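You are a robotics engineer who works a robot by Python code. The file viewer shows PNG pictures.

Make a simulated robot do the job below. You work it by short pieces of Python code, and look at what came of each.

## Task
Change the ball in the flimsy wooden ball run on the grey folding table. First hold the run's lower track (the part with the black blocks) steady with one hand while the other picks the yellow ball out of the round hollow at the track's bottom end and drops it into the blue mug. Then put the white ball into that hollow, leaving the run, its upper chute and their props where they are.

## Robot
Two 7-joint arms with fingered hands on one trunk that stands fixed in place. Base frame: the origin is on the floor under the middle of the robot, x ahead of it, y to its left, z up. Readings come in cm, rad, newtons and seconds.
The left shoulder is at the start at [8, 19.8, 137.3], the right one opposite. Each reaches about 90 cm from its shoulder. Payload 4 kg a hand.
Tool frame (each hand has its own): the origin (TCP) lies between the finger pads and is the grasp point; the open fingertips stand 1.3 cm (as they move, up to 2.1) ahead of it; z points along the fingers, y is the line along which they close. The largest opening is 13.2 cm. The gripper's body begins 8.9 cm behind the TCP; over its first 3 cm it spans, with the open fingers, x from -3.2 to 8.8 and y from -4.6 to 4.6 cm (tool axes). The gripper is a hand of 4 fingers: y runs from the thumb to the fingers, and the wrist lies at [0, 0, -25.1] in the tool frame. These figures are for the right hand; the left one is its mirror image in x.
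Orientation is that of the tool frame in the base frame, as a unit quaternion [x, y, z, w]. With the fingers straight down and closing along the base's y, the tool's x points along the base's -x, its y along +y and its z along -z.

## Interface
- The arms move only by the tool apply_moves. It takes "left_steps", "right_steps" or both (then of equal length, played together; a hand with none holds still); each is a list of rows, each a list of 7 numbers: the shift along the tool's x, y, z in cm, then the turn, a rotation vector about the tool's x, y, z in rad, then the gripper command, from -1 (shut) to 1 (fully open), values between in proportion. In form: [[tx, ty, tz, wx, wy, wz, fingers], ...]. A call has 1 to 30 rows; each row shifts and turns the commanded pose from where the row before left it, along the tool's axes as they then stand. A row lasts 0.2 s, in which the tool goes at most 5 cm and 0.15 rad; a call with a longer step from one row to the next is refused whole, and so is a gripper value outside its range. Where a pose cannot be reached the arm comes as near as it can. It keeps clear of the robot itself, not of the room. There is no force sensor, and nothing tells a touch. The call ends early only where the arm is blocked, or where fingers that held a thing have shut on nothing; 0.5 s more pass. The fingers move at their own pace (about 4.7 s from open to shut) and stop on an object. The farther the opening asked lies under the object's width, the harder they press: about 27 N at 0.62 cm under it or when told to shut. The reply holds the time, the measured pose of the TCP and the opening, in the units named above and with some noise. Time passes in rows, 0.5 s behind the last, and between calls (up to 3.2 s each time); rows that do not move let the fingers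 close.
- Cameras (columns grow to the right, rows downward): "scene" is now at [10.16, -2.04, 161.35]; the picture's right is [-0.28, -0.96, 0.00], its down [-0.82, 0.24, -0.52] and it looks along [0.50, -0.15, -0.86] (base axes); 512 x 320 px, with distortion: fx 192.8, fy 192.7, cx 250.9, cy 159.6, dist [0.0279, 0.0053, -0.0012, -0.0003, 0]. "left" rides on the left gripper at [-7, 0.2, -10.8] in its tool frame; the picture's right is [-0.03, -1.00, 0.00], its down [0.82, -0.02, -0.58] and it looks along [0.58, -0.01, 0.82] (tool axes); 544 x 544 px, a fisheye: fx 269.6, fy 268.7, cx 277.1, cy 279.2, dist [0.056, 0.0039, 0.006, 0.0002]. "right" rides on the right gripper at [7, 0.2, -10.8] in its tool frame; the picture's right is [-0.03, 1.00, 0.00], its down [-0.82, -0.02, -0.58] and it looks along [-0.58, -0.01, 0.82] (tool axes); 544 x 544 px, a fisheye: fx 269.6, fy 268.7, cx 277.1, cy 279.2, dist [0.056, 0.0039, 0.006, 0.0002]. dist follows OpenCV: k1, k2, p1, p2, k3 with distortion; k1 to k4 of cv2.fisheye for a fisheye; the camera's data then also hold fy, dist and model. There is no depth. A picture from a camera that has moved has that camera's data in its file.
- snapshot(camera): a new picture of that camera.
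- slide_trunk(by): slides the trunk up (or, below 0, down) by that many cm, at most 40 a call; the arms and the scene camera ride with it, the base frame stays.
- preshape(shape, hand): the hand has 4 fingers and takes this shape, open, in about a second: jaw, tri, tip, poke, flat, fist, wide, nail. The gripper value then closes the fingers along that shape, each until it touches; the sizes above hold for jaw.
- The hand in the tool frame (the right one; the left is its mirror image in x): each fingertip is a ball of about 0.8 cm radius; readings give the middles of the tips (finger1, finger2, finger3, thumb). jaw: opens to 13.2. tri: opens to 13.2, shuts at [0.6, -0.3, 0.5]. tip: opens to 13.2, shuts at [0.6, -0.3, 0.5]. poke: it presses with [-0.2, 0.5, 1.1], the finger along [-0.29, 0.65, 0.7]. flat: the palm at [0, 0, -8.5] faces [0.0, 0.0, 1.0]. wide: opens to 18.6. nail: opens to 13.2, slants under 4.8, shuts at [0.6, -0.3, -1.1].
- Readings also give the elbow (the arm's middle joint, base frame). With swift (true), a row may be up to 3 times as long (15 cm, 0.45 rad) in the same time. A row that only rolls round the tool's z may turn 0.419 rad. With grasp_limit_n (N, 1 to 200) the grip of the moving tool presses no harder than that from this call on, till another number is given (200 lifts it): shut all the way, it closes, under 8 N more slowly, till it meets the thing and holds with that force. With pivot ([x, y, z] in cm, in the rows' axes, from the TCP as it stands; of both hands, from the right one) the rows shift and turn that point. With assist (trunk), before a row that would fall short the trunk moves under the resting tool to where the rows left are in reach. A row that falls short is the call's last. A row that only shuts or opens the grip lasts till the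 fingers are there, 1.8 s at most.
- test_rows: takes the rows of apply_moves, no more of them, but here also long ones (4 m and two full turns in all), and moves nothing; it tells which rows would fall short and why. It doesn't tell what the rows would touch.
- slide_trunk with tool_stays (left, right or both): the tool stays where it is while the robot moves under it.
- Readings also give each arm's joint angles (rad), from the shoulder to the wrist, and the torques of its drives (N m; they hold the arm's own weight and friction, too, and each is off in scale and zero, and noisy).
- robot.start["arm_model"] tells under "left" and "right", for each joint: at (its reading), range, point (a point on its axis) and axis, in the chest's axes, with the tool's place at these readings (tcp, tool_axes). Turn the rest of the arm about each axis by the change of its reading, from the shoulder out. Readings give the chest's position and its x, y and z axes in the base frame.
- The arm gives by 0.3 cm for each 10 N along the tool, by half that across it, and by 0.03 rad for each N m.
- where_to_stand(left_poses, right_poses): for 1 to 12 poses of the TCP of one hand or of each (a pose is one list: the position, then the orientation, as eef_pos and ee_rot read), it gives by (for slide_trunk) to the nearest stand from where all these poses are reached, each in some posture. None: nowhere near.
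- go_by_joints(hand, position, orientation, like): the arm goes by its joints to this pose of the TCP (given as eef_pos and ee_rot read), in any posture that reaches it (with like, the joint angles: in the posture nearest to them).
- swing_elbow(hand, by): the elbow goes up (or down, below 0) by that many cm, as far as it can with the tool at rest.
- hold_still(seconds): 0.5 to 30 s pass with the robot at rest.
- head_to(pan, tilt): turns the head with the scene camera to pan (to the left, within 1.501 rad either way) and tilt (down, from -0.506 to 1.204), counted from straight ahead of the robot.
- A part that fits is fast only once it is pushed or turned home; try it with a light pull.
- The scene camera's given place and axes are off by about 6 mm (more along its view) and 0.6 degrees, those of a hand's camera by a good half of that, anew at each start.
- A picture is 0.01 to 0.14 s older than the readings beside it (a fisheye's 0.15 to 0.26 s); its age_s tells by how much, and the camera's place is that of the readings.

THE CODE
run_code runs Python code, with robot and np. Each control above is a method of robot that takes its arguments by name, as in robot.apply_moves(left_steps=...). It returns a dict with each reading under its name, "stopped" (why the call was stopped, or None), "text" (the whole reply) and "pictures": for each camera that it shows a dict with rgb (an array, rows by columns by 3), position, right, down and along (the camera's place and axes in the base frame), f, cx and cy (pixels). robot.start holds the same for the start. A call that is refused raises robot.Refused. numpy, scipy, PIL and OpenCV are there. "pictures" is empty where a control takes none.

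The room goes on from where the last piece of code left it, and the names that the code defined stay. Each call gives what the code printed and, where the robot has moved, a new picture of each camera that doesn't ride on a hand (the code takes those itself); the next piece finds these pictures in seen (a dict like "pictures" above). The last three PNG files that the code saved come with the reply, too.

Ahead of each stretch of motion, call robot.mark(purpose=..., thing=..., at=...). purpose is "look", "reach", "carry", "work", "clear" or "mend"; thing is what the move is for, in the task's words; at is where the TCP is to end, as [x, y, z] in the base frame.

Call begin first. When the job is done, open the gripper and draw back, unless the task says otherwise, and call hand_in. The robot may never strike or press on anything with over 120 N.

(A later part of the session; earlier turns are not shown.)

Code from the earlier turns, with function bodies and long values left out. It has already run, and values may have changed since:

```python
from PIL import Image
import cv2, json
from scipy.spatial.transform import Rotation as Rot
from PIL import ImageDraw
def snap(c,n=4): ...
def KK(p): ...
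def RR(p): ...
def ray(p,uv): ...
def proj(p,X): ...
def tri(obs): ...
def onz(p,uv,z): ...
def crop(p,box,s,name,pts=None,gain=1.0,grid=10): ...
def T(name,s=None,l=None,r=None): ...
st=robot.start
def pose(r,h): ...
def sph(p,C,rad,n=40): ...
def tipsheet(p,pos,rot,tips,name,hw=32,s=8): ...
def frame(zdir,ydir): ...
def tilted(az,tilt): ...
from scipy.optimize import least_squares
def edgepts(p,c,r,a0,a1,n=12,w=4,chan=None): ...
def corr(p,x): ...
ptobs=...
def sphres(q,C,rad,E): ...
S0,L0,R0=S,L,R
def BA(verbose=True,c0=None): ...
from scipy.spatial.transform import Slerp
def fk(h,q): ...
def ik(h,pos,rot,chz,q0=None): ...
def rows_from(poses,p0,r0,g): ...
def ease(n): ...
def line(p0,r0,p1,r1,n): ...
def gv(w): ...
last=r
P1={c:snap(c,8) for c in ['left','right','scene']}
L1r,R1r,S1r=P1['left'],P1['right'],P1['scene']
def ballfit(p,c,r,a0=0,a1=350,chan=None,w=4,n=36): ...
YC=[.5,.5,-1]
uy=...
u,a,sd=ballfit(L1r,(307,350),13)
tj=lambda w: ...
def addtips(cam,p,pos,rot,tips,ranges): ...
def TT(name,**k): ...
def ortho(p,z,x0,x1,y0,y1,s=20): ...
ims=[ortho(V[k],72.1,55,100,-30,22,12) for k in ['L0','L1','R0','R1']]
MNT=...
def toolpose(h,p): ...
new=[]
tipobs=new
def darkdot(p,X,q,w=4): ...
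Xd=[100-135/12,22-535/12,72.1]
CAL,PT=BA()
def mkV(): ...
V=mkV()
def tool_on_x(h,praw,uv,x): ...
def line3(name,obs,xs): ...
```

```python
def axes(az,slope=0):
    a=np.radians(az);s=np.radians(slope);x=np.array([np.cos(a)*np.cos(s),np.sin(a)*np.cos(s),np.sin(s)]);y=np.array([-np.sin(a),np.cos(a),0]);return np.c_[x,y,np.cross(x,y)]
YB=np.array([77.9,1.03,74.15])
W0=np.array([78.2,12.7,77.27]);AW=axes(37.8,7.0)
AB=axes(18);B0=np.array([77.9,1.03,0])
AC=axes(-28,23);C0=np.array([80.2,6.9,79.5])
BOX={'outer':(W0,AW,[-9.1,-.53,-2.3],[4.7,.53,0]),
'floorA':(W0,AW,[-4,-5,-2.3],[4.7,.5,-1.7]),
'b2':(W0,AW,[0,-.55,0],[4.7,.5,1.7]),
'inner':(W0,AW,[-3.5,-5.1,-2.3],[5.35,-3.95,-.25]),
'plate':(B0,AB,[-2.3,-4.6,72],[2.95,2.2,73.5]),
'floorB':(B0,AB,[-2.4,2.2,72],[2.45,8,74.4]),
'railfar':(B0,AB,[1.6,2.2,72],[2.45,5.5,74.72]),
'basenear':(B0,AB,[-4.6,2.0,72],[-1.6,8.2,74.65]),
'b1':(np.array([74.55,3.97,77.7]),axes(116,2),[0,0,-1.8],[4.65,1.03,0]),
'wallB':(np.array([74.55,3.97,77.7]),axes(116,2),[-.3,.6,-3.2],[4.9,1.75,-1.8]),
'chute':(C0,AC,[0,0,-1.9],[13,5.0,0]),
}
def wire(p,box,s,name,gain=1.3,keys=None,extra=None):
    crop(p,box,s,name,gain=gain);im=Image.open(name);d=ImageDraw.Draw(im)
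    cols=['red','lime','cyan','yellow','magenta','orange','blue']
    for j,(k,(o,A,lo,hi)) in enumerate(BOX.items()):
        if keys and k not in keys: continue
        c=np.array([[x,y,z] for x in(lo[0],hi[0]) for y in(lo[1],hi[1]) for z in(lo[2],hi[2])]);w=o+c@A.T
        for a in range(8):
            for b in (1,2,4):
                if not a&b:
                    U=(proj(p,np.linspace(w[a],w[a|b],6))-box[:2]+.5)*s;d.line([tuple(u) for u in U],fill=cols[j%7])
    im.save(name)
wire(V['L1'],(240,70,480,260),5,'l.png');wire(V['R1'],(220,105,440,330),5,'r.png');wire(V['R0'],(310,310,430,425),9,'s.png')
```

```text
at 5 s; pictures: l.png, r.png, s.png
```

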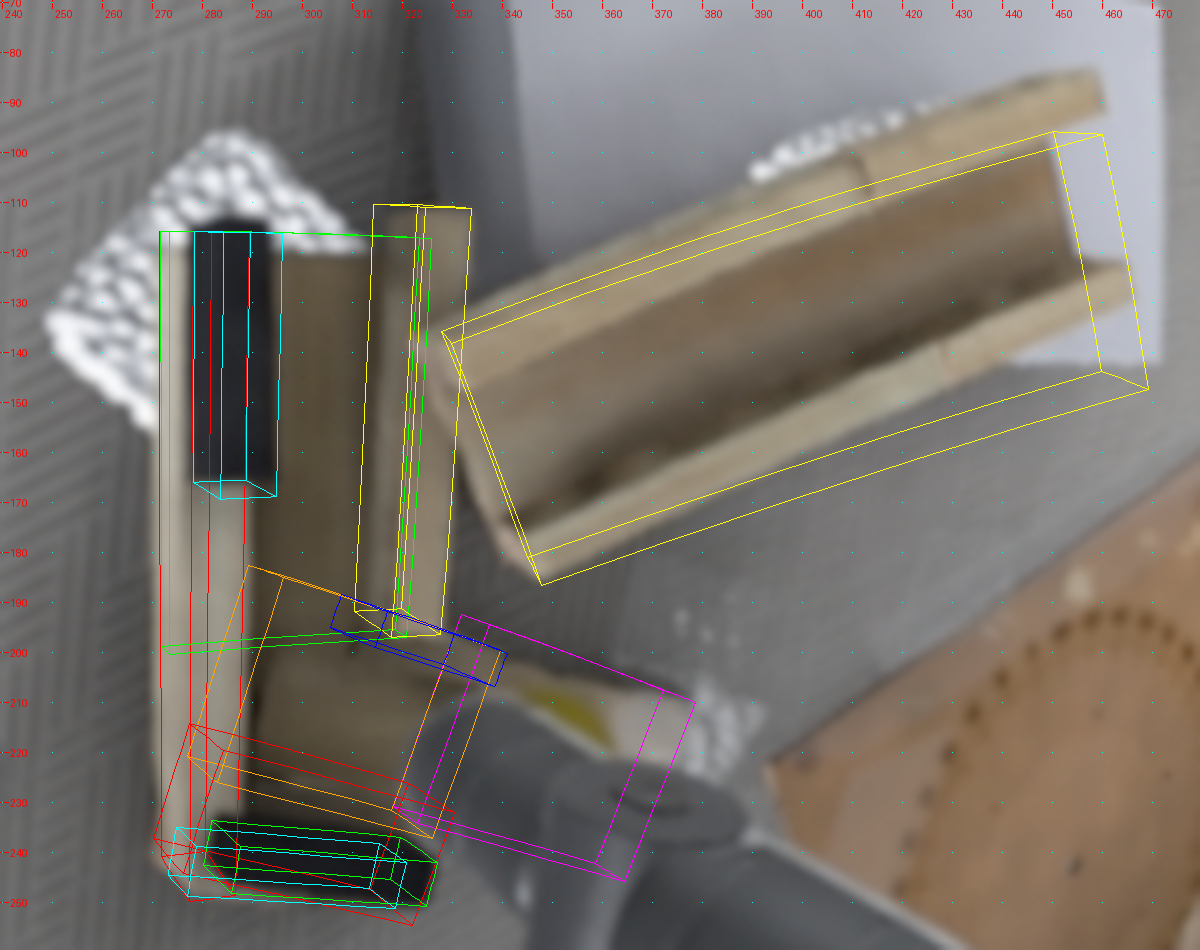

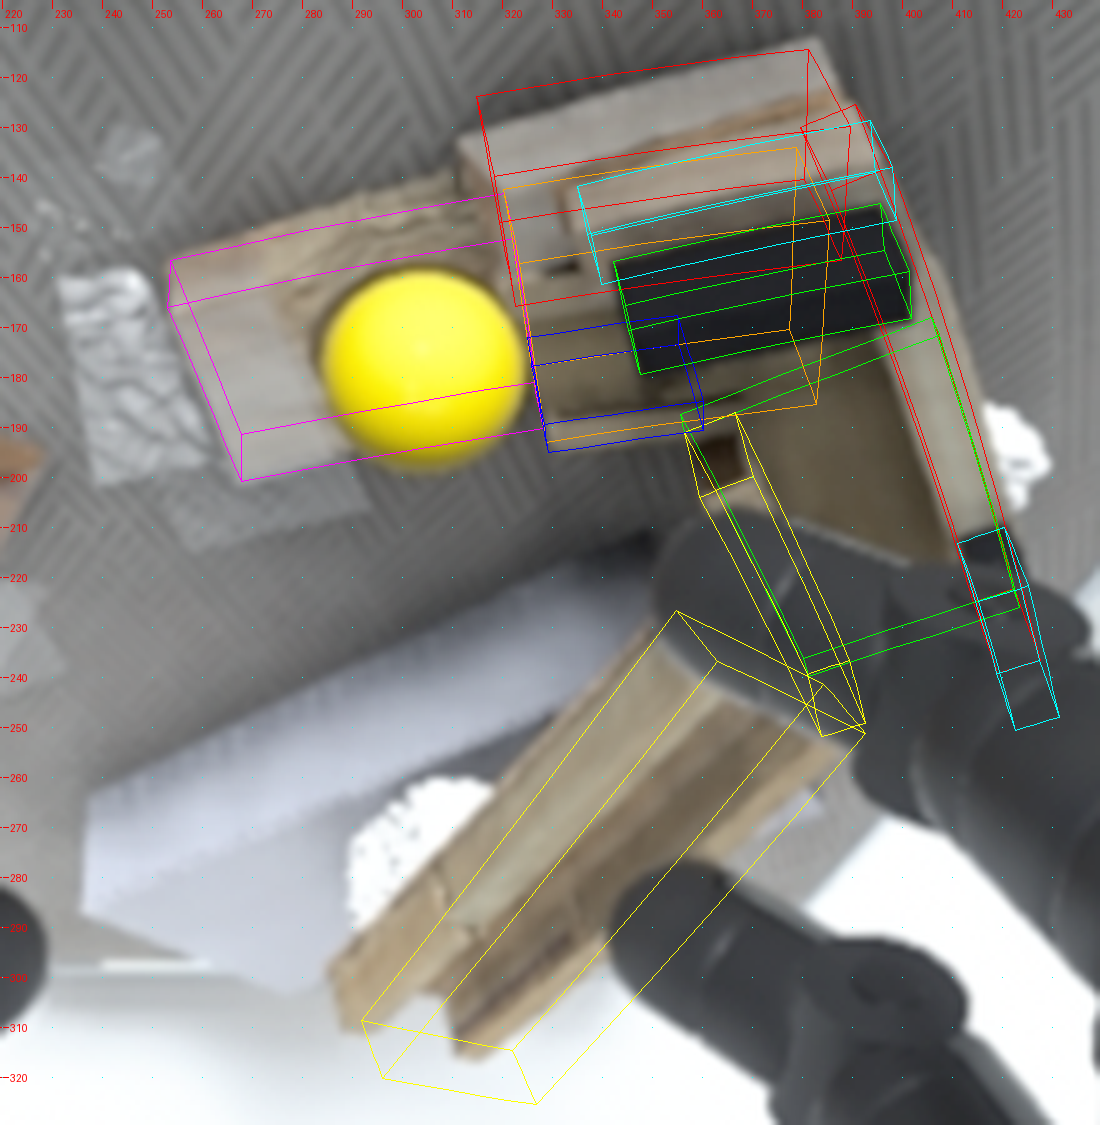

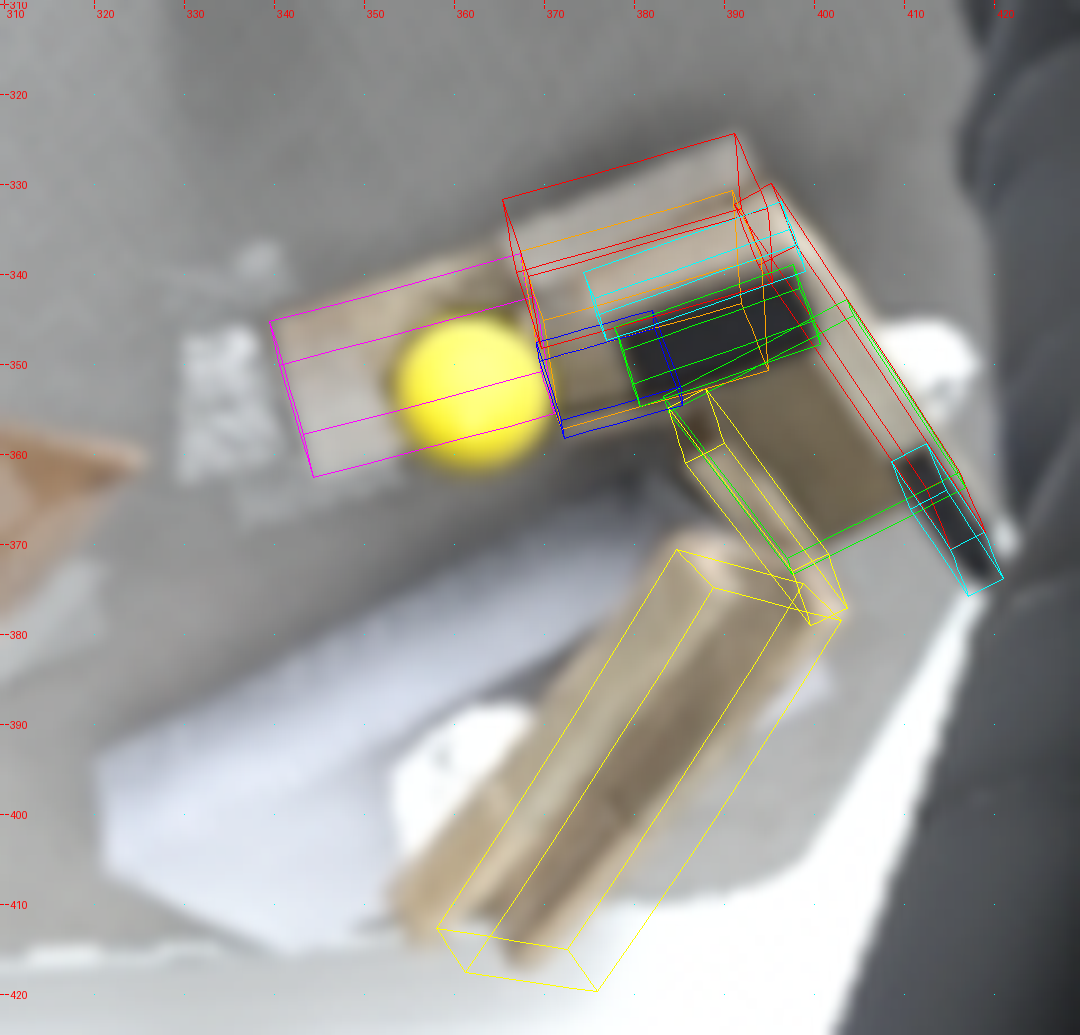

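```python
BOX['chute']=(np.array([80.1,6.85,79.5]),axes(-30,23),[0,0,-2.4],[12.5,5.3,0])
BOX['floorA']=(W0,AW,[-4,-5,-2.3],[4.7,.5,-1.55])
BOX['foil']=(np.array([81.3,14.8,72]),axes(-5),[-2.8,-2.6,0],[2.8,2.6,3.2])
def boxd(P_,b):
    o,A,lo,hi=b;q=(P_-o)@A;d=np.maximum(np.array(lo)-q,q-np.array(hi));return np.linalg.norm(np.maximum(d,0),axis=1)+np.minimum(d.max(1),0)
def handpts(pos,rot,w):
    ch=np.array([[w,.5,.8],[4+.82*(w-2.59),-1.15-.3*(w-2.59),1.05],[4.7+.55*(w-2.59),-4.7,1.3],[3.5,-8.5,1.4],[3.3,-12,1.6]])
    seg=np.vstack([np.linspace(ch[i],ch[i+1],6,endpoint=False) for i in range(4)])
    P_=[];Rr=[];lab=[]
    for x in(1.8,-1.8):
        for sg in(1,-1):
            P_.append(np.c_[np.full(len(seg),x),sg*seg[:,0],seg[:,1]]);Rr.append(seg[:,2]);lab+=[(x,sg,i) for i in range(len(seg))]
    return pos+rot.apply(np.vstack(P_)),np.concatenate(Rr),lab
def clear(pos,rot,w,lim=1.2):
    P_,Rr,lab=handpts(pos,rot,w);out={}
    for k,b in BOX.items():
        d=boxd(P_,b)-Rr
        if d.min()<lim: out[k]=round(float(d.min()),2)
    return out
def hh(a,b):
    return round(float((np.linalg.norm(a[0][:,None]-b[0][None],axis=2)-a[1][:,None]-b[1][None]).min()),2)
def handrot(caz,fwd,lat):
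    # caz: azimuth of the closing line; fwd: lean about it; lat: +y side raised
    a=np.radians(caz);l=np.radians(lat);y=np.array([np.cos(a)*np.cos(l),np.sin(a)*np.cos(l),np.sin(l)])
    r0=frame([0,0,-1]-y*(y@[0,0,-1]),y);return r0*Rot.from_rotvec([0,-np.radians(fwd),0])
def rgrasp(ball,rot,off): return np.array(ball)-rot.apply([1.8,0,.5+off])
def lgrasp(s,dz,rot): return W0+AW@[s,0,dz]-rot.apply([0,0,.5])
CR={}
for caz,fwd,lat in [(108,24,10),(100,24,10),(90,24,11),(80,22,13),(70,20,15),(60,18,17),(50,15,20)]:
    ro=handrot(caz,fwd,lat);p=rgrasp(YB,ro,.8);CR[caz]=(p,ro)
    print(caz,p.round(2),ro.apply([0,0,1]).round(2),'open',clear(p,ro,3.25),'shut',clear(p,ro,2.68),ik('right',p,ro,101,last['right_joint angles']))
print()
for s,dz,fwd,lat in [(-3,-.6,8,-15),(-1.9,-.6,8,-15),(-1.9,-.6,8,-22),(2.35,-.1,14,-18),(2.35,.8,14,-18)]:
    ro=handrot(127.8,fwd,lat);p=lgrasp(s,dz,ro)
    print(s,dz,lat,p.round(2),ro.apply([0,0,1]).round(2),clear(p,ro,2.0),ik('left',p,ro,101,last['left_joint angles']),{k:hh(handpts(p,ro,1.4),handpts(*v,3.25)) for k,v in CR.items()})
```

```text
108 [79.06  1.06 76.04] [ 0.34  0.28 -0.9 ] open {'plate': 0.01, 'floorB': 0.23, 'basenear': 0.7, 'b1': -0.13, 'chute': 1.0} shut {'plate': 0.1, 'floorB': 0.14, 'basenear': 0.65, 'b1': -0.19, 'wallB': 1.14, 'chute': 1.17} (array([-0.22,  1.31,  0.05,  0.4 ,  2.86,  1.62,  1.03]), 0.0)
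100 [79.06  0.9  76.04] [ 0.37  0.23 -0.9 ] open {'plate': 0.01, 'floorB': 0.23, 'railfar': 0.86, 'basenear': 1.08, 'b1': 0.38, 'chute': 0.76} shut {'plate': 0.1, 'floorB': 0.14, 'railfar': 0.89, 'basenear': 0.97, 'b1': 0.27, 'chute': 1.05} (array([-0.24,  1.21,  0.17,  0.42,  2.79,  1.63,  1.18]), 0.0)
90 [79.02  0.66 76.03] [ 0.41  0.17 -0.9 ] open {'plate': -0.05, 'floorB': 0.29, 'railfar': 0.43, 'b1': 1.07, 'chute': 0.77} shut {'plate': 0.06, 'floorB': 0.18, 'railfar': 0.52, 'b1': 0.89, 'chute': 1.1} (array([-0.26,  1.14,  0.23,  0.46,  2.71,  1.65,  1.38]), 0.0)
80 [78.99  0.41 75.98] [ 0.41  0.14 -0.9 ] open {'inner': 1.03, 'plate': -0.16, 'floorB': 0.4, 'railfar': 0.19, 'chute': 0.93} shut {'plate': -0.03, 'floorB': 0.28, 'railfar': 0.24} (array([-0.27,  1.16,  0.21,  0.45,  2.67,  1.66,  1.56]), 0.0)
70 [78.91  0.16 75.92] [ 0.4   0.11 -0.91] open {'inner': 1.01, 'plate': -0.27, 'floorB': 0.52, 'railfar': 0.2} shut {'plate': -0.12, 'floorB': 0.38, 'railfar': 0.13} (array([-0.28,  1.17,  0.2 ,  0.46,  2.64,  1.67,  1.74]), 0.0)
60 [78.77 -0.08 75.86] [ 0.41  0.09 -0.91] open {'plate': -0.25, 'floorB': 0.63, 'railfar': 0.31} shut {'plate': -0.21, 'floorB': 0.54, 'railfar': 0.24} (array([-0.28,  1.16,  0.2 ,  0.47,  2.6 ,  1.68,  1.91]), 0.0)
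50 [78.6  -0.32 75.77] [ 0.41  0.09 -0.91] open {'plate': -0.12, 'floorB': 0.88, 'railfar': 0.58} shut {'plate': -0.31, 'floorB': 0.82, 'railfar': 0.56} (array([-0.28,  1.13,  0.23,  0.5 ,  2.59,  1.7 ,  2.07]), 0.0)

-3 -0.6 -15 [75.77 10.98 76.79] [ 0.27 -0.12 -0.96] {'outer': 0.54, 'floorA': 0.69, 'b2': 0.94, 'inner': 0.96} (array([-0.09,  1.03,  0.36,  0.56,  2.54,  2.05, -1.47]), 0.0) {108: 0.54, 100: 0.46, 90: -0.04, 80: -0.07, 70: 0.33, 60: 0.87, 50: 1.57}
-1.9 -0.6 -15 [76.63 11.65 76.92] [ 0.27 -0.12 -0.96] {'outer': 0.54, 'floorA': 0.63, 'b2': 0.52, 'inner': 0.84, 'chute': 0.89, 'foil': 0.97} (array([-0.08,  1.1 ,  0.29,  0.52,  2.57,  2.01, -1.46]), 0.0) {108: 0.7, 100: 0.91, 90: 0.81, 80: 0.53, 70: 0.64, 60: 1.07, 50: 1.79}
-1.9 -0.6 -22 [76.6  11.69 76.9 ] [ 0.34 -0.21 -0.92] {'outer': 0.43, 'floorA': 0.48, 'b2': 0.41, 'inner': 1.12, 'chute': 1.19, 'foil': 0.82} (array([-0.05,  0.95,  0.38,  0.67,  2.67,  2.  , -1.45]), 0.0) {108: 1.36, 100: 1.58, 90: 1.18, 80: 0.99, 70: 1.18, 60: 1.65, 50: 2.41}
2.35 -0.1 -18 [79.87 14.18 77.92] [ 0.37 -0.09 -0.92] {'outer': 0.44, 'floorA': 0.62, 'b2': 0.42, 'inner': 1.09, 'chute': 0.54, 'foil': 0.7} (array([-0.05,  1.15,  0.22,  0.54,  2.63,  1.84, -1.39]), 0.0) {108: 3.26, 100: 3.12, 90: 3.24, 80: 3.72, 70: 3.54, 60: 3.51, 50: 3.89}
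2.35 0.8 -18 [79.78 14.11 78.81] [ 0.37 -0.09 -0.92] {'outer': 0.44, 'floorA': 1.19, 'b2': 0.42, 'chute': 0.87} (array([-0.05,  1.16,  0.23,  0.54,  2.62,  1.87, -1.4 ]), 0.0) {108: 3.37, 100: 3.23, 90: 3.34, 80: 3.8, 70: 3.67, 60: 3.63, 50: 3.99}
at 5 s; pictures: none, as the robot has not moved
```

```python
robot.mark(purpose='reach',thing='lower track',at=[77.5,12.3,77.2])
r=robot.slide_trunk(by=-36,tool_stays='both');print(r['text']);last=r
P2={c:snap(c,6) for c in ['left','right','scene']}
u=proj(corr(P2['scene'],CAL['scene']),YB)[0].astype(int)
crop(P2['scene'],(u[0]-90,max(0,u[1]-90),u[0]+130,u[1]+60),6,'s.png',gain=1.4)
```

```text
t: 10.7
left_eef_pos: [72.45, 14.32, 91.81]
left_ee_rot: [-0.304, 0.939, -0.11, 0.112]
left_opening: 3.55
left_shape: jaw
left_fingertips: [[-1.83, 2.62, 0.5], [1.85, 2.57, 0.45], [1.85, -2.55, 0.52], [-1.82, -2.62, 0.48]]
left_joint angles: [-0.035, 0.719, 0.305, 0.913, 2.601, 2.014, -1.552]
left_joint torques: [-1.39, 13.38, 19.7, 8.98, -0.19, -0.01, -0.21]
left_elbow: [35.27, 18.91, 107.96]
right_eef_pos: [70.01, -2.11, 89.09]
right_ee_rot: [-0.043, 0.969, 0.011, 0.242]
right_opening: 5.6
right_shape: tip
right_fingertips: [[1.83, 3.53, 0.53], [-1.82, 3.56, 0.48], [-1.76, -3.53, 0.58], [1.8, -3.56, 0.45]]
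right_joint angles: [-0.321, 0.431, 0.503, 0.993, 2.498, 1.738, 1.257]
right_joint torques: [0.89, 15.55, 12.79, 7.54, -0.24, -0.37, 0.19]
right_elbow: [29.56, -12.63, 104.14]
right hand out of reach, approached as far as the arm can: row 1
trunk travel left (down, up): [-67.5, 16.5]
chest position: [0.46, 0.07, 126.52]
chest axes: [[1.0, 0.0, -0.0035], [0.0, 1.0, -0.0004], [0.0035, 0.0004, 1.0]]
head pan, tilt: [-0.288, 1.025]
at 11 s; pictures: scene, s.png
```

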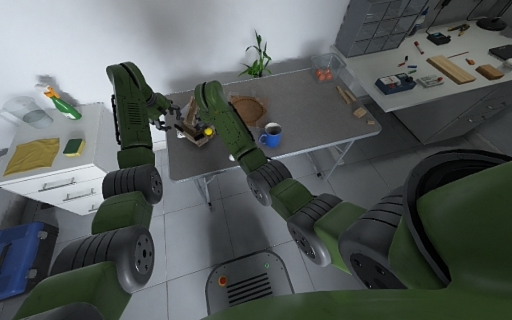

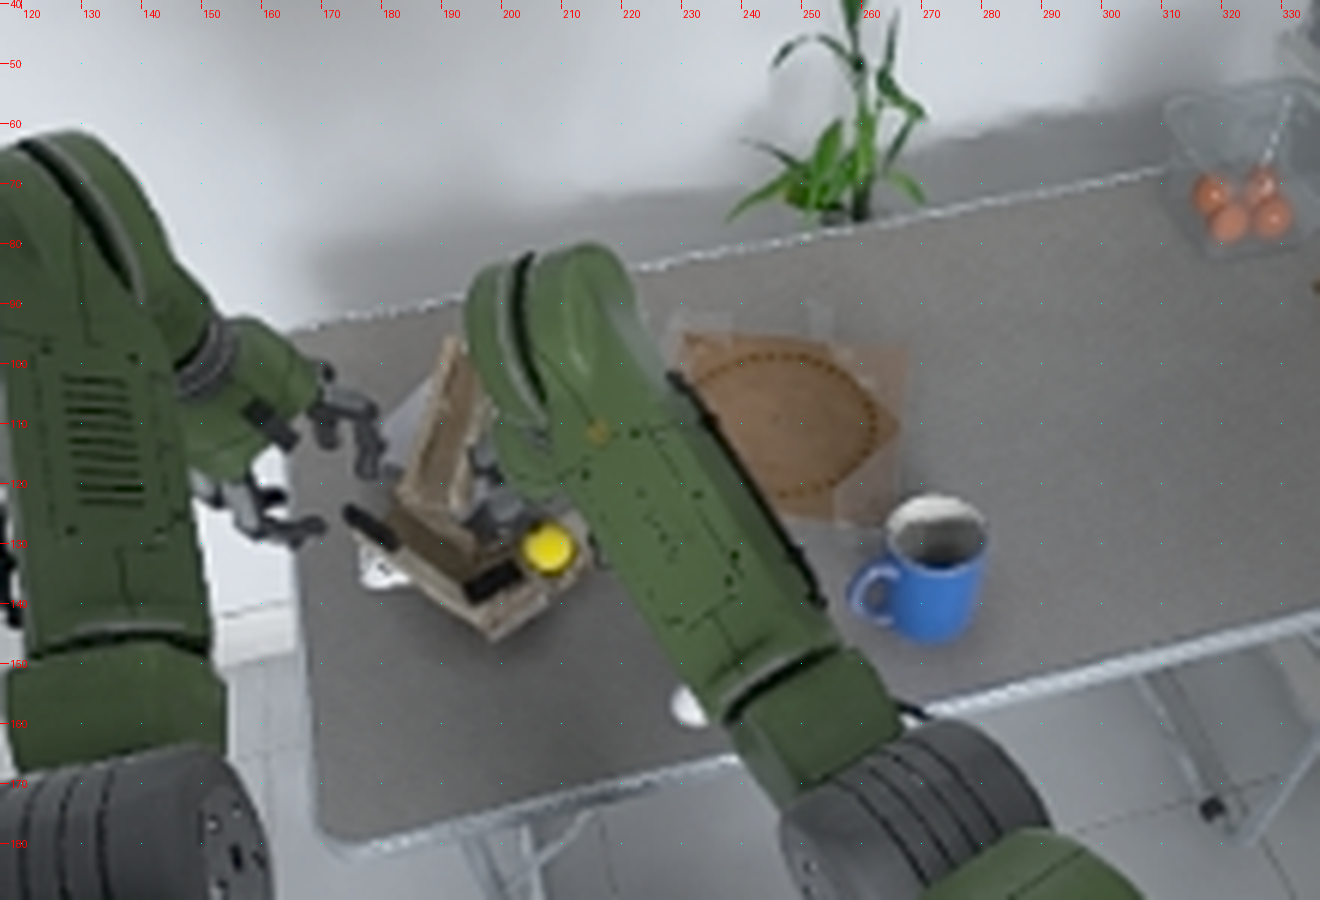

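```python
pl,rl=pose(last,'left');pr,rr=pose(last,'right')
def lin(p0,r0,p1,r1,n):
    sl=Slerp([0,1],Rot.concatenate([r0,r1]));return [(np.array(p0)+(np.array(p1)-p0)*s,sl(min(s,1))) for s in np.arange(1,n+1)/n]
up=np.array([0,0,25.])
a=rows_from(lin(pl,rl,pl+up,rl,10),pl,rl,gv(3.6));b=rows_from(lin(pr,rr,pr+up,rr,10),pr,rr,gv(5.6))
print(robot.test_rows(left_steps=a,right_steps=b)['text']);print(robot.test_rows(right_steps=b)['text']);print(robot.test_rows(left_steps=a)['text'])
roR=handrot(94,24,10);gR=rgrasp(YB,roR,.8)
roL=handrot(127.8,10,-21);gL=lgrasp(-1.7,-.6,roL)
print(robot.where_to_stand(left_poses=[list(gL)+list(roL.as_quat())],right_poses=[list(gR)+list(roR.as_quat())])['text'])
for dz in [0,12,18,24]:
    up=np.array([0,0,dz])
    a=rows_from(lin(pl,rl,gL+up,roL,10),pl,rl,gv(2.4));b=rows_from(lin(pr,rr,gR+up,roR,10),pr,rr,gv(5.))
    print(dz,robot.test_rows(left_steps=a,right_steps=b)['text'])
```

```text
every row is in reach
left fingertips at the last pose, as now bent (base frame): [[72.5, 17.4, 115.9], [69.7, 15.2, 115.4], [72.5, 11.1, 116.8], [75.4, 13.2, 117.3]]
right fingertips at the last pose, as now bent (base frame): [[68.2, 1.2, 113.0], [71.4, 1.5, 114.6], [72.0, -5.5, 114.6], [68.9, -5.9, 113.0]]
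every row is in reach
right fingertips at the last pose, as now bent (base frame): [[68.2, 1.2, 113.0], [71.4, 1.5, 114.6], [72.0, -5.5, 114.6], [68.9, -5.9, 113.0]]
every row is in reach
left fingertips at the last pose, as now bent (base frame): [[72.5, 17.4, 115.9], [69.7, 15.2, 115.4], [72.5, 11.1, 116.8], [75.4, 13.2, 117.3]]
by: None
0 left hand would fall short: row 7, 8, 9, 10 (row 7: joint 5 at its end (1 is at the shoulder); short by 0.5 cm and 0.0 rad; the last pose is in reach with the trunk moved by -5.0 cm; with assist the robot looks for a place from which the rows are in reach)
right hand would fall short: row 8, 9, 10 (row 8: joint 5 at its end (1 is at the shoulder); short by 1.5 cm and 0.017 rad; the last pose is in reach with the trunk moved by -15.0 cm; with assist the robot looks for a place from which the rows are in reach)
left fingertips at the last pose, as now bent (base frame): [[76.8, 14.8, 75.8], [74.2, 12.5, 75.2], [77.1, 8.6, 77.1], [79.8, 11.0, 77.7]]
right fingertips at the last pose, as now bent (base frame): [[77.2, 4.3, 75.6], [80.5, 4.3, 77.0], [81.0, -2.6, 75.8], [77.7, -2.7, 74.3]]
12 right hand would fall short: row 10 (row 10: joint 5 at its end (1 is at the shoulder); short by 0.5 cm and 0.017 rad; the last pose is in reach with the trunk moved by -5.0 cm; with assist the robot looks for a place from which the rows are in reach)
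left fingertips at the last pose, as now bent (base frame): [[76.8, 14.8, 87.8], [74.1, 12.4, 87.2], [77.1, 8.6, 89.1], [79.8, 11.0, 89.7]]
right fingertips at the last pose, as now bent (base frame): [[77.2, 4.3, 87.6], [80.5, 4.2, 89.0], [81.0, -2.6, 87.8], [77.7, -2.7, 86.3]]
18 every row is in reach
left fingertips at the last pose, as now bent (base frame): [[76.8, 14.8, 93.8], [74.1, 12.4, 93.2], [77.1, 8.6, 95.1], [79.7, 11.0, 95.7]]
right fingertips at the last pose, as now bent (base frame): [[77.2, 4.3, 93.6], [80.5, 4.3, 95.0], [81.0, -2.6, 93.8], [77.7, -2.7, 92.3]]
24 every row is in reach
left fingertips at the last pose, as now bent (base frame): [[76.8, 14.8, 99.8], [74.1, 12.5, 99.2], [77.1, 8.6, 101.1], [79.7, 11.0, 101.7]]
right fingertips at the last pose, as now bent (base frame): [[77.2, 4.3, 99.6], [80.5, 4.2, 101.0], [81.0, -2.6, 99.8], [77.7, -2.7, 98.4]]
at 11 s; pictures: scene
```

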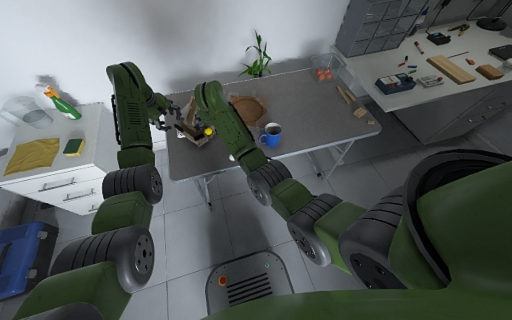

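```python
r=robot.slide_trunk(by=-22,tool_stays='both');print(r['text']);last=r
P3={c:snap(c,6) for c in ['left','right','scene']}
u=proj(corr(P3['scene'],CAL['scene']),YB)[0].astype(int)
crop(P3['scene'],(u[0]-90,max(0,u[1]-90),u[0]+130,u[1]+60),6,'s.png',gain=1.4)
```

```text
t: 14.9
left_eef_pos: [72.42, 14.35, 91.91]
left_ee_rot: [-0.304, 0.939, -0.11, 0.112]
left_opening: 3.55
left_shape: jaw
left_fingertips: [[-1.83, 2.62, 0.5], [1.85, 2.57, 0.45], [1.85, -2.55, 0.52], [-1.82, -2.62, 0.48]]
left_joint angles: [-0.035, 0.815, 0.354, 0.942, 2.442, 2.286, -1.691]
left_joint torques: [-0.93, 14.02, 19.55, 8.42, -0.09, -0.04, -0.14]
left_elbow: [37.24, 18.65, 103.46]
right_eef_pos: [70.0, -2.19, 89.34]
right_ee_rot: [-0.043, 0.969, 0.011, 0.242]
right_opening: 5.6
right_shape: tip
right_fingertips: [[1.83, 3.53, 0.53], [-1.82, 3.56, 0.48], [-1.76, -3.53, 0.58], [1.8, -3.56, 0.45]]
right_joint angles: [-0.321, 0.51, 0.56, 1.054, 2.363, 2.012, 1.1]
right_joint torques: [0.89, 16.26, 12.58, 7.03, -0.26, -0.33, 0.17]
right_elbow: [31.52, -12.07, 98.66]
right hand out of reach, approached as far as the arm can: row 1
trunk travel left (down, up): [-59.2, 24.8]
chest position: [0.38, 0.07, 118.25]
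chest axes: [[1.0, 0.0, -0.0036], [0.0, 1.0, -0.0004], [0.0036, 0.0004, 1.0]]
head pan, tilt: [-0.288, 1.025]
at 15 s; pictures: scene, s.png
```

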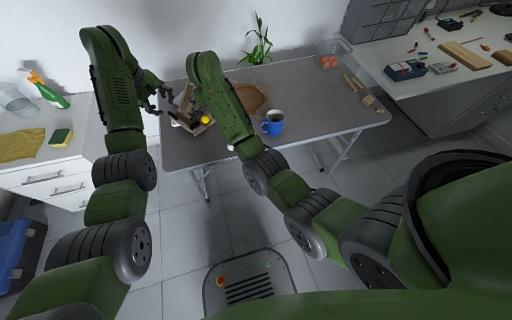

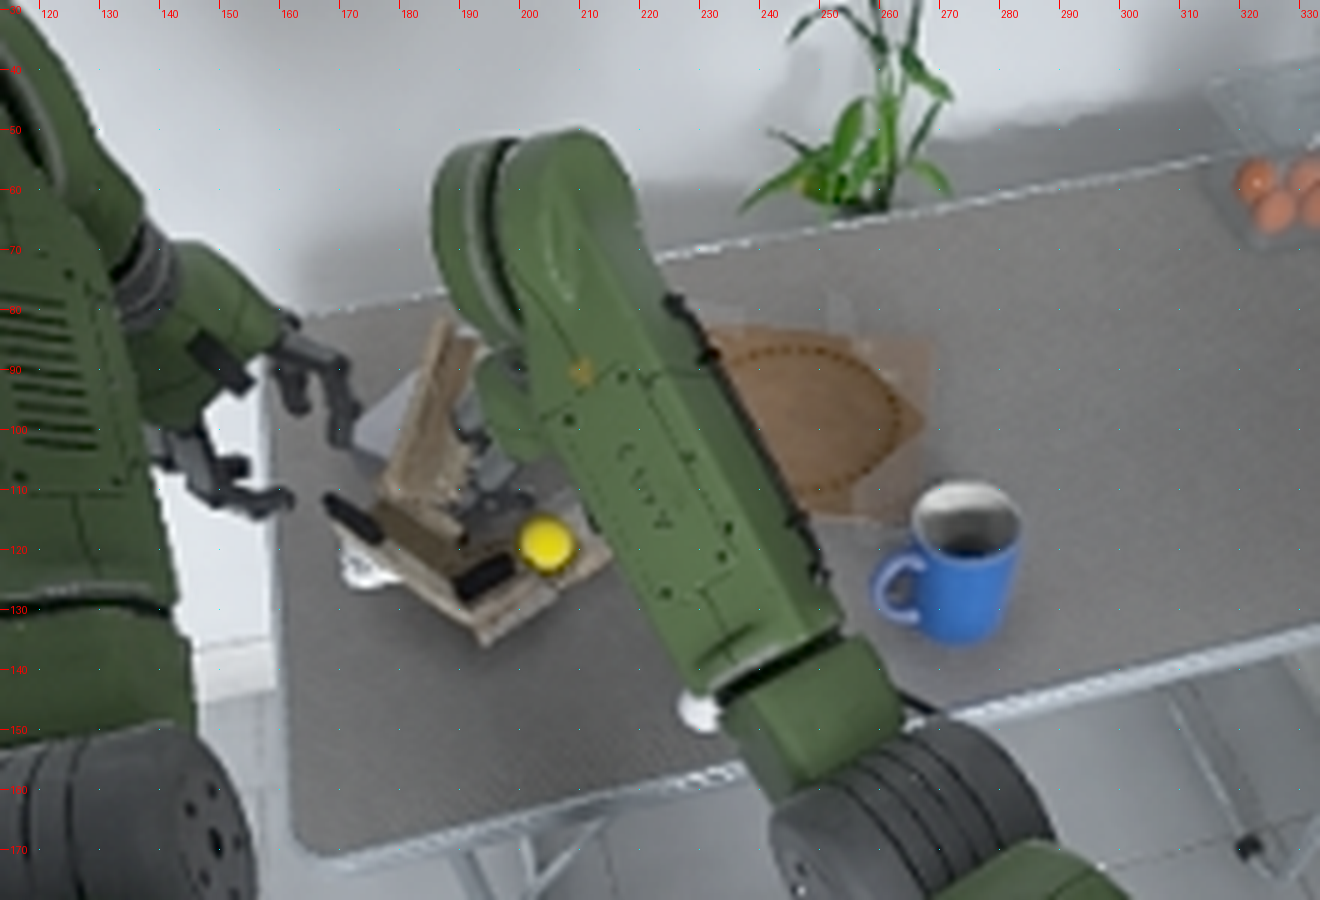

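```python
r=robot.slide_trunk(by=-7,tool_stays='both');print(r['stopped'],r['chest position'])
r=robot.slide_trunk(by=-6);print(r['text']);last=r
P4={c:snap(c,6) for c in ['left','right','scene']}
L4=corr(P4['left'],CAL['left']);R4=corr(P4['right'],CAL['right'])
wire(L4,(200,30,440,270),5,'l.png',keys=['outer','b2','inner','b1','chute']);wire(R4,(200,110,470,330),5,'r.png',keys=['plate','b1','railfar','inner'])
```

```text
None [0.45, -0.0, 112.34]
t: 18.6
left_eef_pos: [72.6, 14.38, 85.9]
left_ee_rot: [-0.304, 0.939, -0.11, 0.112]
left_opening: 3.55
left_shape: jaw
left_fingertips: [[-1.83, 2.62, 0.5], [1.85, 2.57, 0.45], [1.85, -2.55, 0.52], [-1.82, -2.62, 0.48]]
left_joint angles: [-0.035, 0.918, 0.354, 0.935, 2.321, 2.464, -1.803]
left_joint torques: [-1.19, 13.64, 18.77, 8.64, -0.03, -0.09, -0.09]
left_elbow: [38.34, 18.47, 95.12]
right_eef_pos: [70.06, -2.08, 83.34]
right_ee_rot: [-0.043, 0.969, 0.01, 0.243]
right_opening: 5.6
right_shape: tip
right_fingertips: [[1.83, 3.53, 0.53], [-1.82, 3.56, 0.48], [-1.76, -3.53, 0.58], [1.8, -3.56, 0.45]]
right_joint angles: [-0.321, 0.599, 0.579, 1.061, 2.258, 2.19, 0.986]
right_joint torques: [0.72, 16.7, 12.1, 6.88, -0.17, -0.4, 0.21]
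right_elbow: [32.88, -11.21, 89.53]
trunk travel left (down, up): [-47.4, 36.6]
chest position: [0.35, -0.01, 106.61]
chest axes: [[1.0, 0.0, -0.0035], [0.0, 1.0, -0.0004], [0.0035, 0.0004, 1.0]]
head pan, tilt: [-0.288, 1.025]
at 19 s; pictures: scene, l.png, r.png
```

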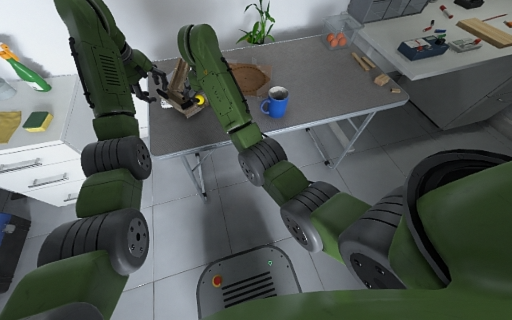

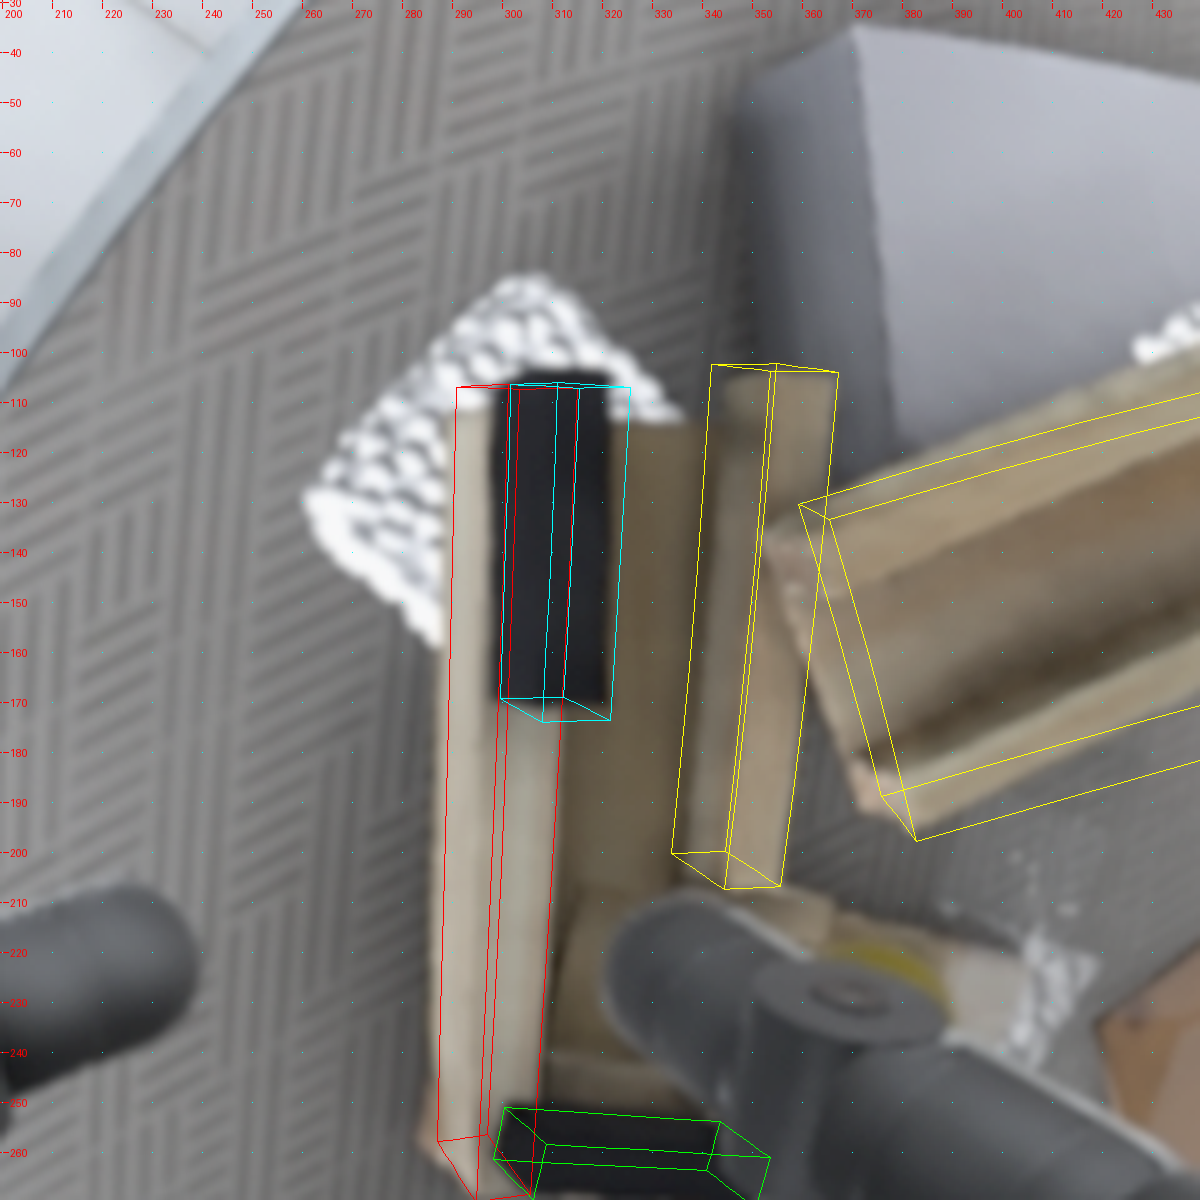

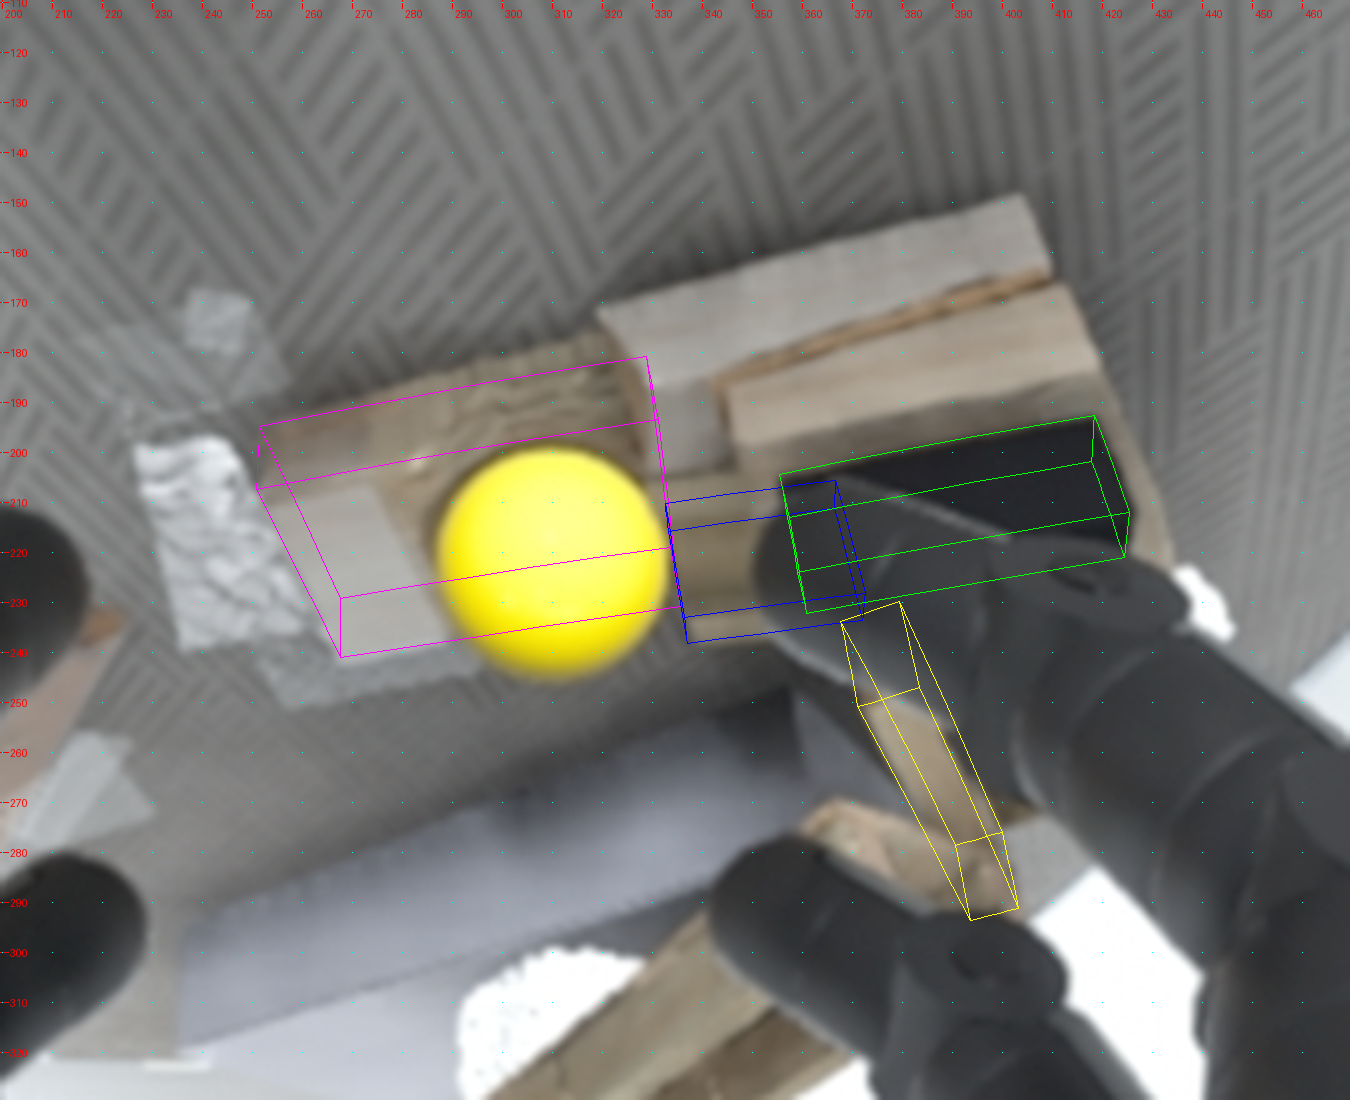

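```python
W0=np.array([78.17,12.74,77.27]);AW=axes(38.6,7.0)
for k in ['outer','floorA','b2']: BOX[k]=(W0,AW)+BOX[k][2:]
BOX['chute']=(np.array([80.1,6.85,79.5]),axes(-30,23),[0,0,-2.2],[12.5,5.3,0])
BOX['lip']=(np.array([80.1,6.85,79.5]),axes(-30,0),[-.3,0,-2.3],[1,5.2,0])
pl,rl=pose(last,'left');pr,rr=pose(last,'right')
roR=handrot(95,25,10);gR=rgrasp(YB,roR,.8)
roL=handrot(128.6,9,-20);gL=lgrasp(-1.8,-.7,roL)
print(gR,clear(gR,roR,3.2),gL,clear(gL,roL,2.0),hh(handpts(gL,roL,1.4),handpts(gR,roR,3.2)))
def bez(p0,r0,ctrl,p1,r1,n,rfrac=0.85):
    sl=Slerp([0,1],Rot.concatenate([r0,r1]));C=np.array([p0]+list(ctrl)+[p1],float);out=[]
    for s in ease(n):
        c=C.copy()
        while len(c)>1: c=c[:-1]*(1-s)+c[1:]*s
        out.append((c[0],sl(min(1,s/rfrac))))
    return out
preL=gL+[-.25,.1,3.3];preR=gR+[-.5,-.9,3.2]
pathL=bez(pl,rl,[preL+[-1,.4,2.5]],preL,roL,7);pathR=bez(pr,rr,[preR+[-2.2,-.8,2.8]],preR,roR,7)
for (a,ra),(b,rb) in zip(pathL+lin(preL,roL,gL,roL,4)+[(gL,roL)]*4,pathR+[(preR,roR)]*4+lin(preR,roR,gR,roR,4)):
    print(a.round(1),clear(a,ra,2.1),b.round(1),clear(b,rb,3.25),hh(handpts(a,ra,2.1),handpts(b,rb,3.25)))
rowsL=rows_from(pathL,pl,rl,gv(2.6));rowsR=rows_from(pathR,pr,rr,gv(4.9))
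print(robot.test_rows(left_steps=rows_from(pathL+lin(preL,roL,gL,roL,4),pl,rl,gv(2.6)),right_steps=rows_from(pathR+lin(preR,roR,gR,roR,4),pr,rr,gv(4.9)))['text'])
```

```text
[79.00717748  0.78889067 76.05945655] {'plate': 0.01, 'floorB': 0.22, 'railfar': 0.63, 'b1': 0.65, 'chute': 0.78, 'lip': 0.78} [76.67391459 11.76181384 76.8199146 ] {'outer': 0.45, 'floorA': 0.49, 'b2': 0.43, 'inner': 0.96, 'chute': 1.12, 'foil': 0.82, 'lip': 0.8} 1.39
[73.1 14.  85.3] {} [71.1 -1.9 83.1] {} 5.32
[73.8 13.5 84.4] {} [72.7 -1.6 82.7] {} 4.31
[74.6 12.9 83.4] {} [74.5 -1.2 82.1] {} 3.34
[75.3 12.5 82.3] {} [76.1 -0.8 81.3] {} 2.65
[75.9 12.1 81.3] {} [77.3 -0.5 80.5] {} 2.31
[76.2 11.9 80.6] {} [78.1 -0.3 79.7] {} 2.1
[76.4 11.9 80.1] {'b2': 1.02} [78.5 -0.1 79.3] {} 1.96
[76.5 11.8 79.3] {'outer': 1.03, 'b2': 0.62} [78.5 -0.1 79.3] {} 1.92
[76.5 11.8 78.5] {'outer': 0.68, 'b2': 0.41} [78.5 -0.1 79.3] {} 1.98
[76.6 11.8 77.6] {'outer': 0.61, 'floorA': 0.9, 'b2': 0.47, 'chute': 1.18, 'lip': 0.89} [78.5 -0.1 79.3] {} 1.89
[76.7 11.8 76.8] {'outer': 0.55, 'floorA': 0.58, 'b2': 0.53, 'inner': 0.91, 'chute': 1.05, 'foil': 0.87, 'lip': 0.74} [78.5 -0.1 79.3] {} 1.8
[76.7 11.8 76.8] {'outer': 0.55, 'floorA': 0.58, 'b2': 0.53, 'inner': 0.91, 'chute': 1.05, 'foil': 0.87, 'lip': 0.74} [78.6  0.1 78.5] {} 1.64
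[76.7 11.8 76.8] {'outer': 0.55, 'floorA': 0.58, 'b2': 0.53, 'inner': 0.91, 'chute': 1.05, 'foil': 0.87, 'lip': 0.74} [78.8  0.3 77.7] {'b1': 1.02} 1.48
[76.7 11.8 76.8] {'outer': 0.55, 'floorA': 0.58, 'b2': 0.53, 'inner': 0.91, 'chute': 1.05, 'foil': 0.87, 'lip': 0.74} [78.9  0.6 76.9] {'plate': 0.8, 'floorB': 1.03, 'b1': 0.84, 'chute': 1.01, 'lip': 1.01} 1.32
[76.7 11.8 76.8] {'outer': 0.55, 'floorA': 0.58, 'b2': 0.53, 'inner': 0.91, 'chute': 1.05, 'foil': 0.87, 'lip': 0.74} [79.   0.8 76.1] {'plate': -0.0, 'floorB': 0.23, 'railfar': 0.63, 'b1': 0.67, 'chute': 0.76, 'lip': 0.76} 1.15
every row is in reach
left fingertips at the last pose, as now bent (base frame): [[76.5, 14.7, 75.7], [73.9, 12.4, 75.2], [76.9, 8.5, 77.0], [79.6, 10.9, 77.5]]
right fingertips at the last pose, as now bent (base frame): [[77.1, 4.2, 75.4], [80.4, 4.2, 76.9], [81.0, -2.6, 75.7], [77.7, -2.7, 74.2]]
at 19 s; pictures: scene
```

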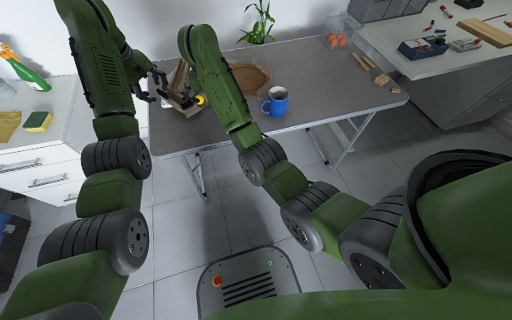

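```python
robot.mark(purpose='reach',thing='lower track',at=[float(v) for v in gL])
r=robot.apply_moves(left_steps=rowsL,right_steps=rowsR);print(r['text']);last=r
P5={c:snap(c,6) for c in ['left','right']}
print(preL,toolpose('left',P5['left'])[0],preR,toolpose('right',P5['right'])[0])
L5=corr(P5['left'],CAL['left']);R5=corr(P5['right'],CAL['right'])
wire(L5,(190,110,430,370),4,'l.png',keys=['outer','b2','inner','b1','lip']);wire(R5,(170,90,440,330),5,'r.png',keys=['plate','b1','railfar','inner'])
```

```text
t: 20.6
left_eef_pos: [76.29, 11.7, 80.12]
left_ee_rot: [-0.337, 0.922, -0.139, 0.132]
left_opening: 2.64
left_shape: jaw
left_fingertips: [[-1.79, 2.2, 0.47], [1.74, 2.08, 0.53], [1.78, -1.93, 0.5], [-1.79, -2.1, 0.56]]
left_joint angles: [-0.065, 0.984, 0.141, 0.909, 2.592, 2.059, -1.459]
left_joint torques: [-0.77, 14.55, 19.79, 9.54, -0.1, -0.16, -0.12]
left_elbow: [38.37, 17.81, 93.28]
right_eef_pos: [78.39, -0.2, 79.16]
right_ee_rot: [-0.024, 0.973, 0.096, 0.209]
right_opening: 4.89
right_shape: tip
right_fingertips: [[1.94, 3.2, 0.51], [-1.79, 3.19, 0.57], [-1.9, -3.17, 0.5], [1.76, -3.26, 0.47]]
right_joint angles: [-0.239, 1.051, 0.159, 0.682, 2.71, 1.721, 1.244]
right_joint torques: [1.04, 19.83, 13.39, 7.58, -0.03, -0.27, 0.19]
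right_elbow: [38.89, -12.48, 95.64]
left joints allow a turn about the tool's z of: [1.571, -4.363]
right joints allow a turn about the tool's z of: [1.745, -4.363]
trunk travel left (down, up): [-47.4, 36.6]
chest position: [0.4, -0.02, 106.61]
chest axes: [[1.0, 0.0, -0.004], [0.0, 1.0, -0.0003], [0.004, 0.0003, 1.0]]
head pan, tilt: [-0.288, 1.025]
[76.42391459 11.86181384 80.1199146 ] [76.24809942 11.74426011 80.23416658] [78.50717748 -0.11110933 79.25945655] [78.45765613 -0.19122777 79.10840583]
at 21 s; pictures: scene, l.png, r.png
```

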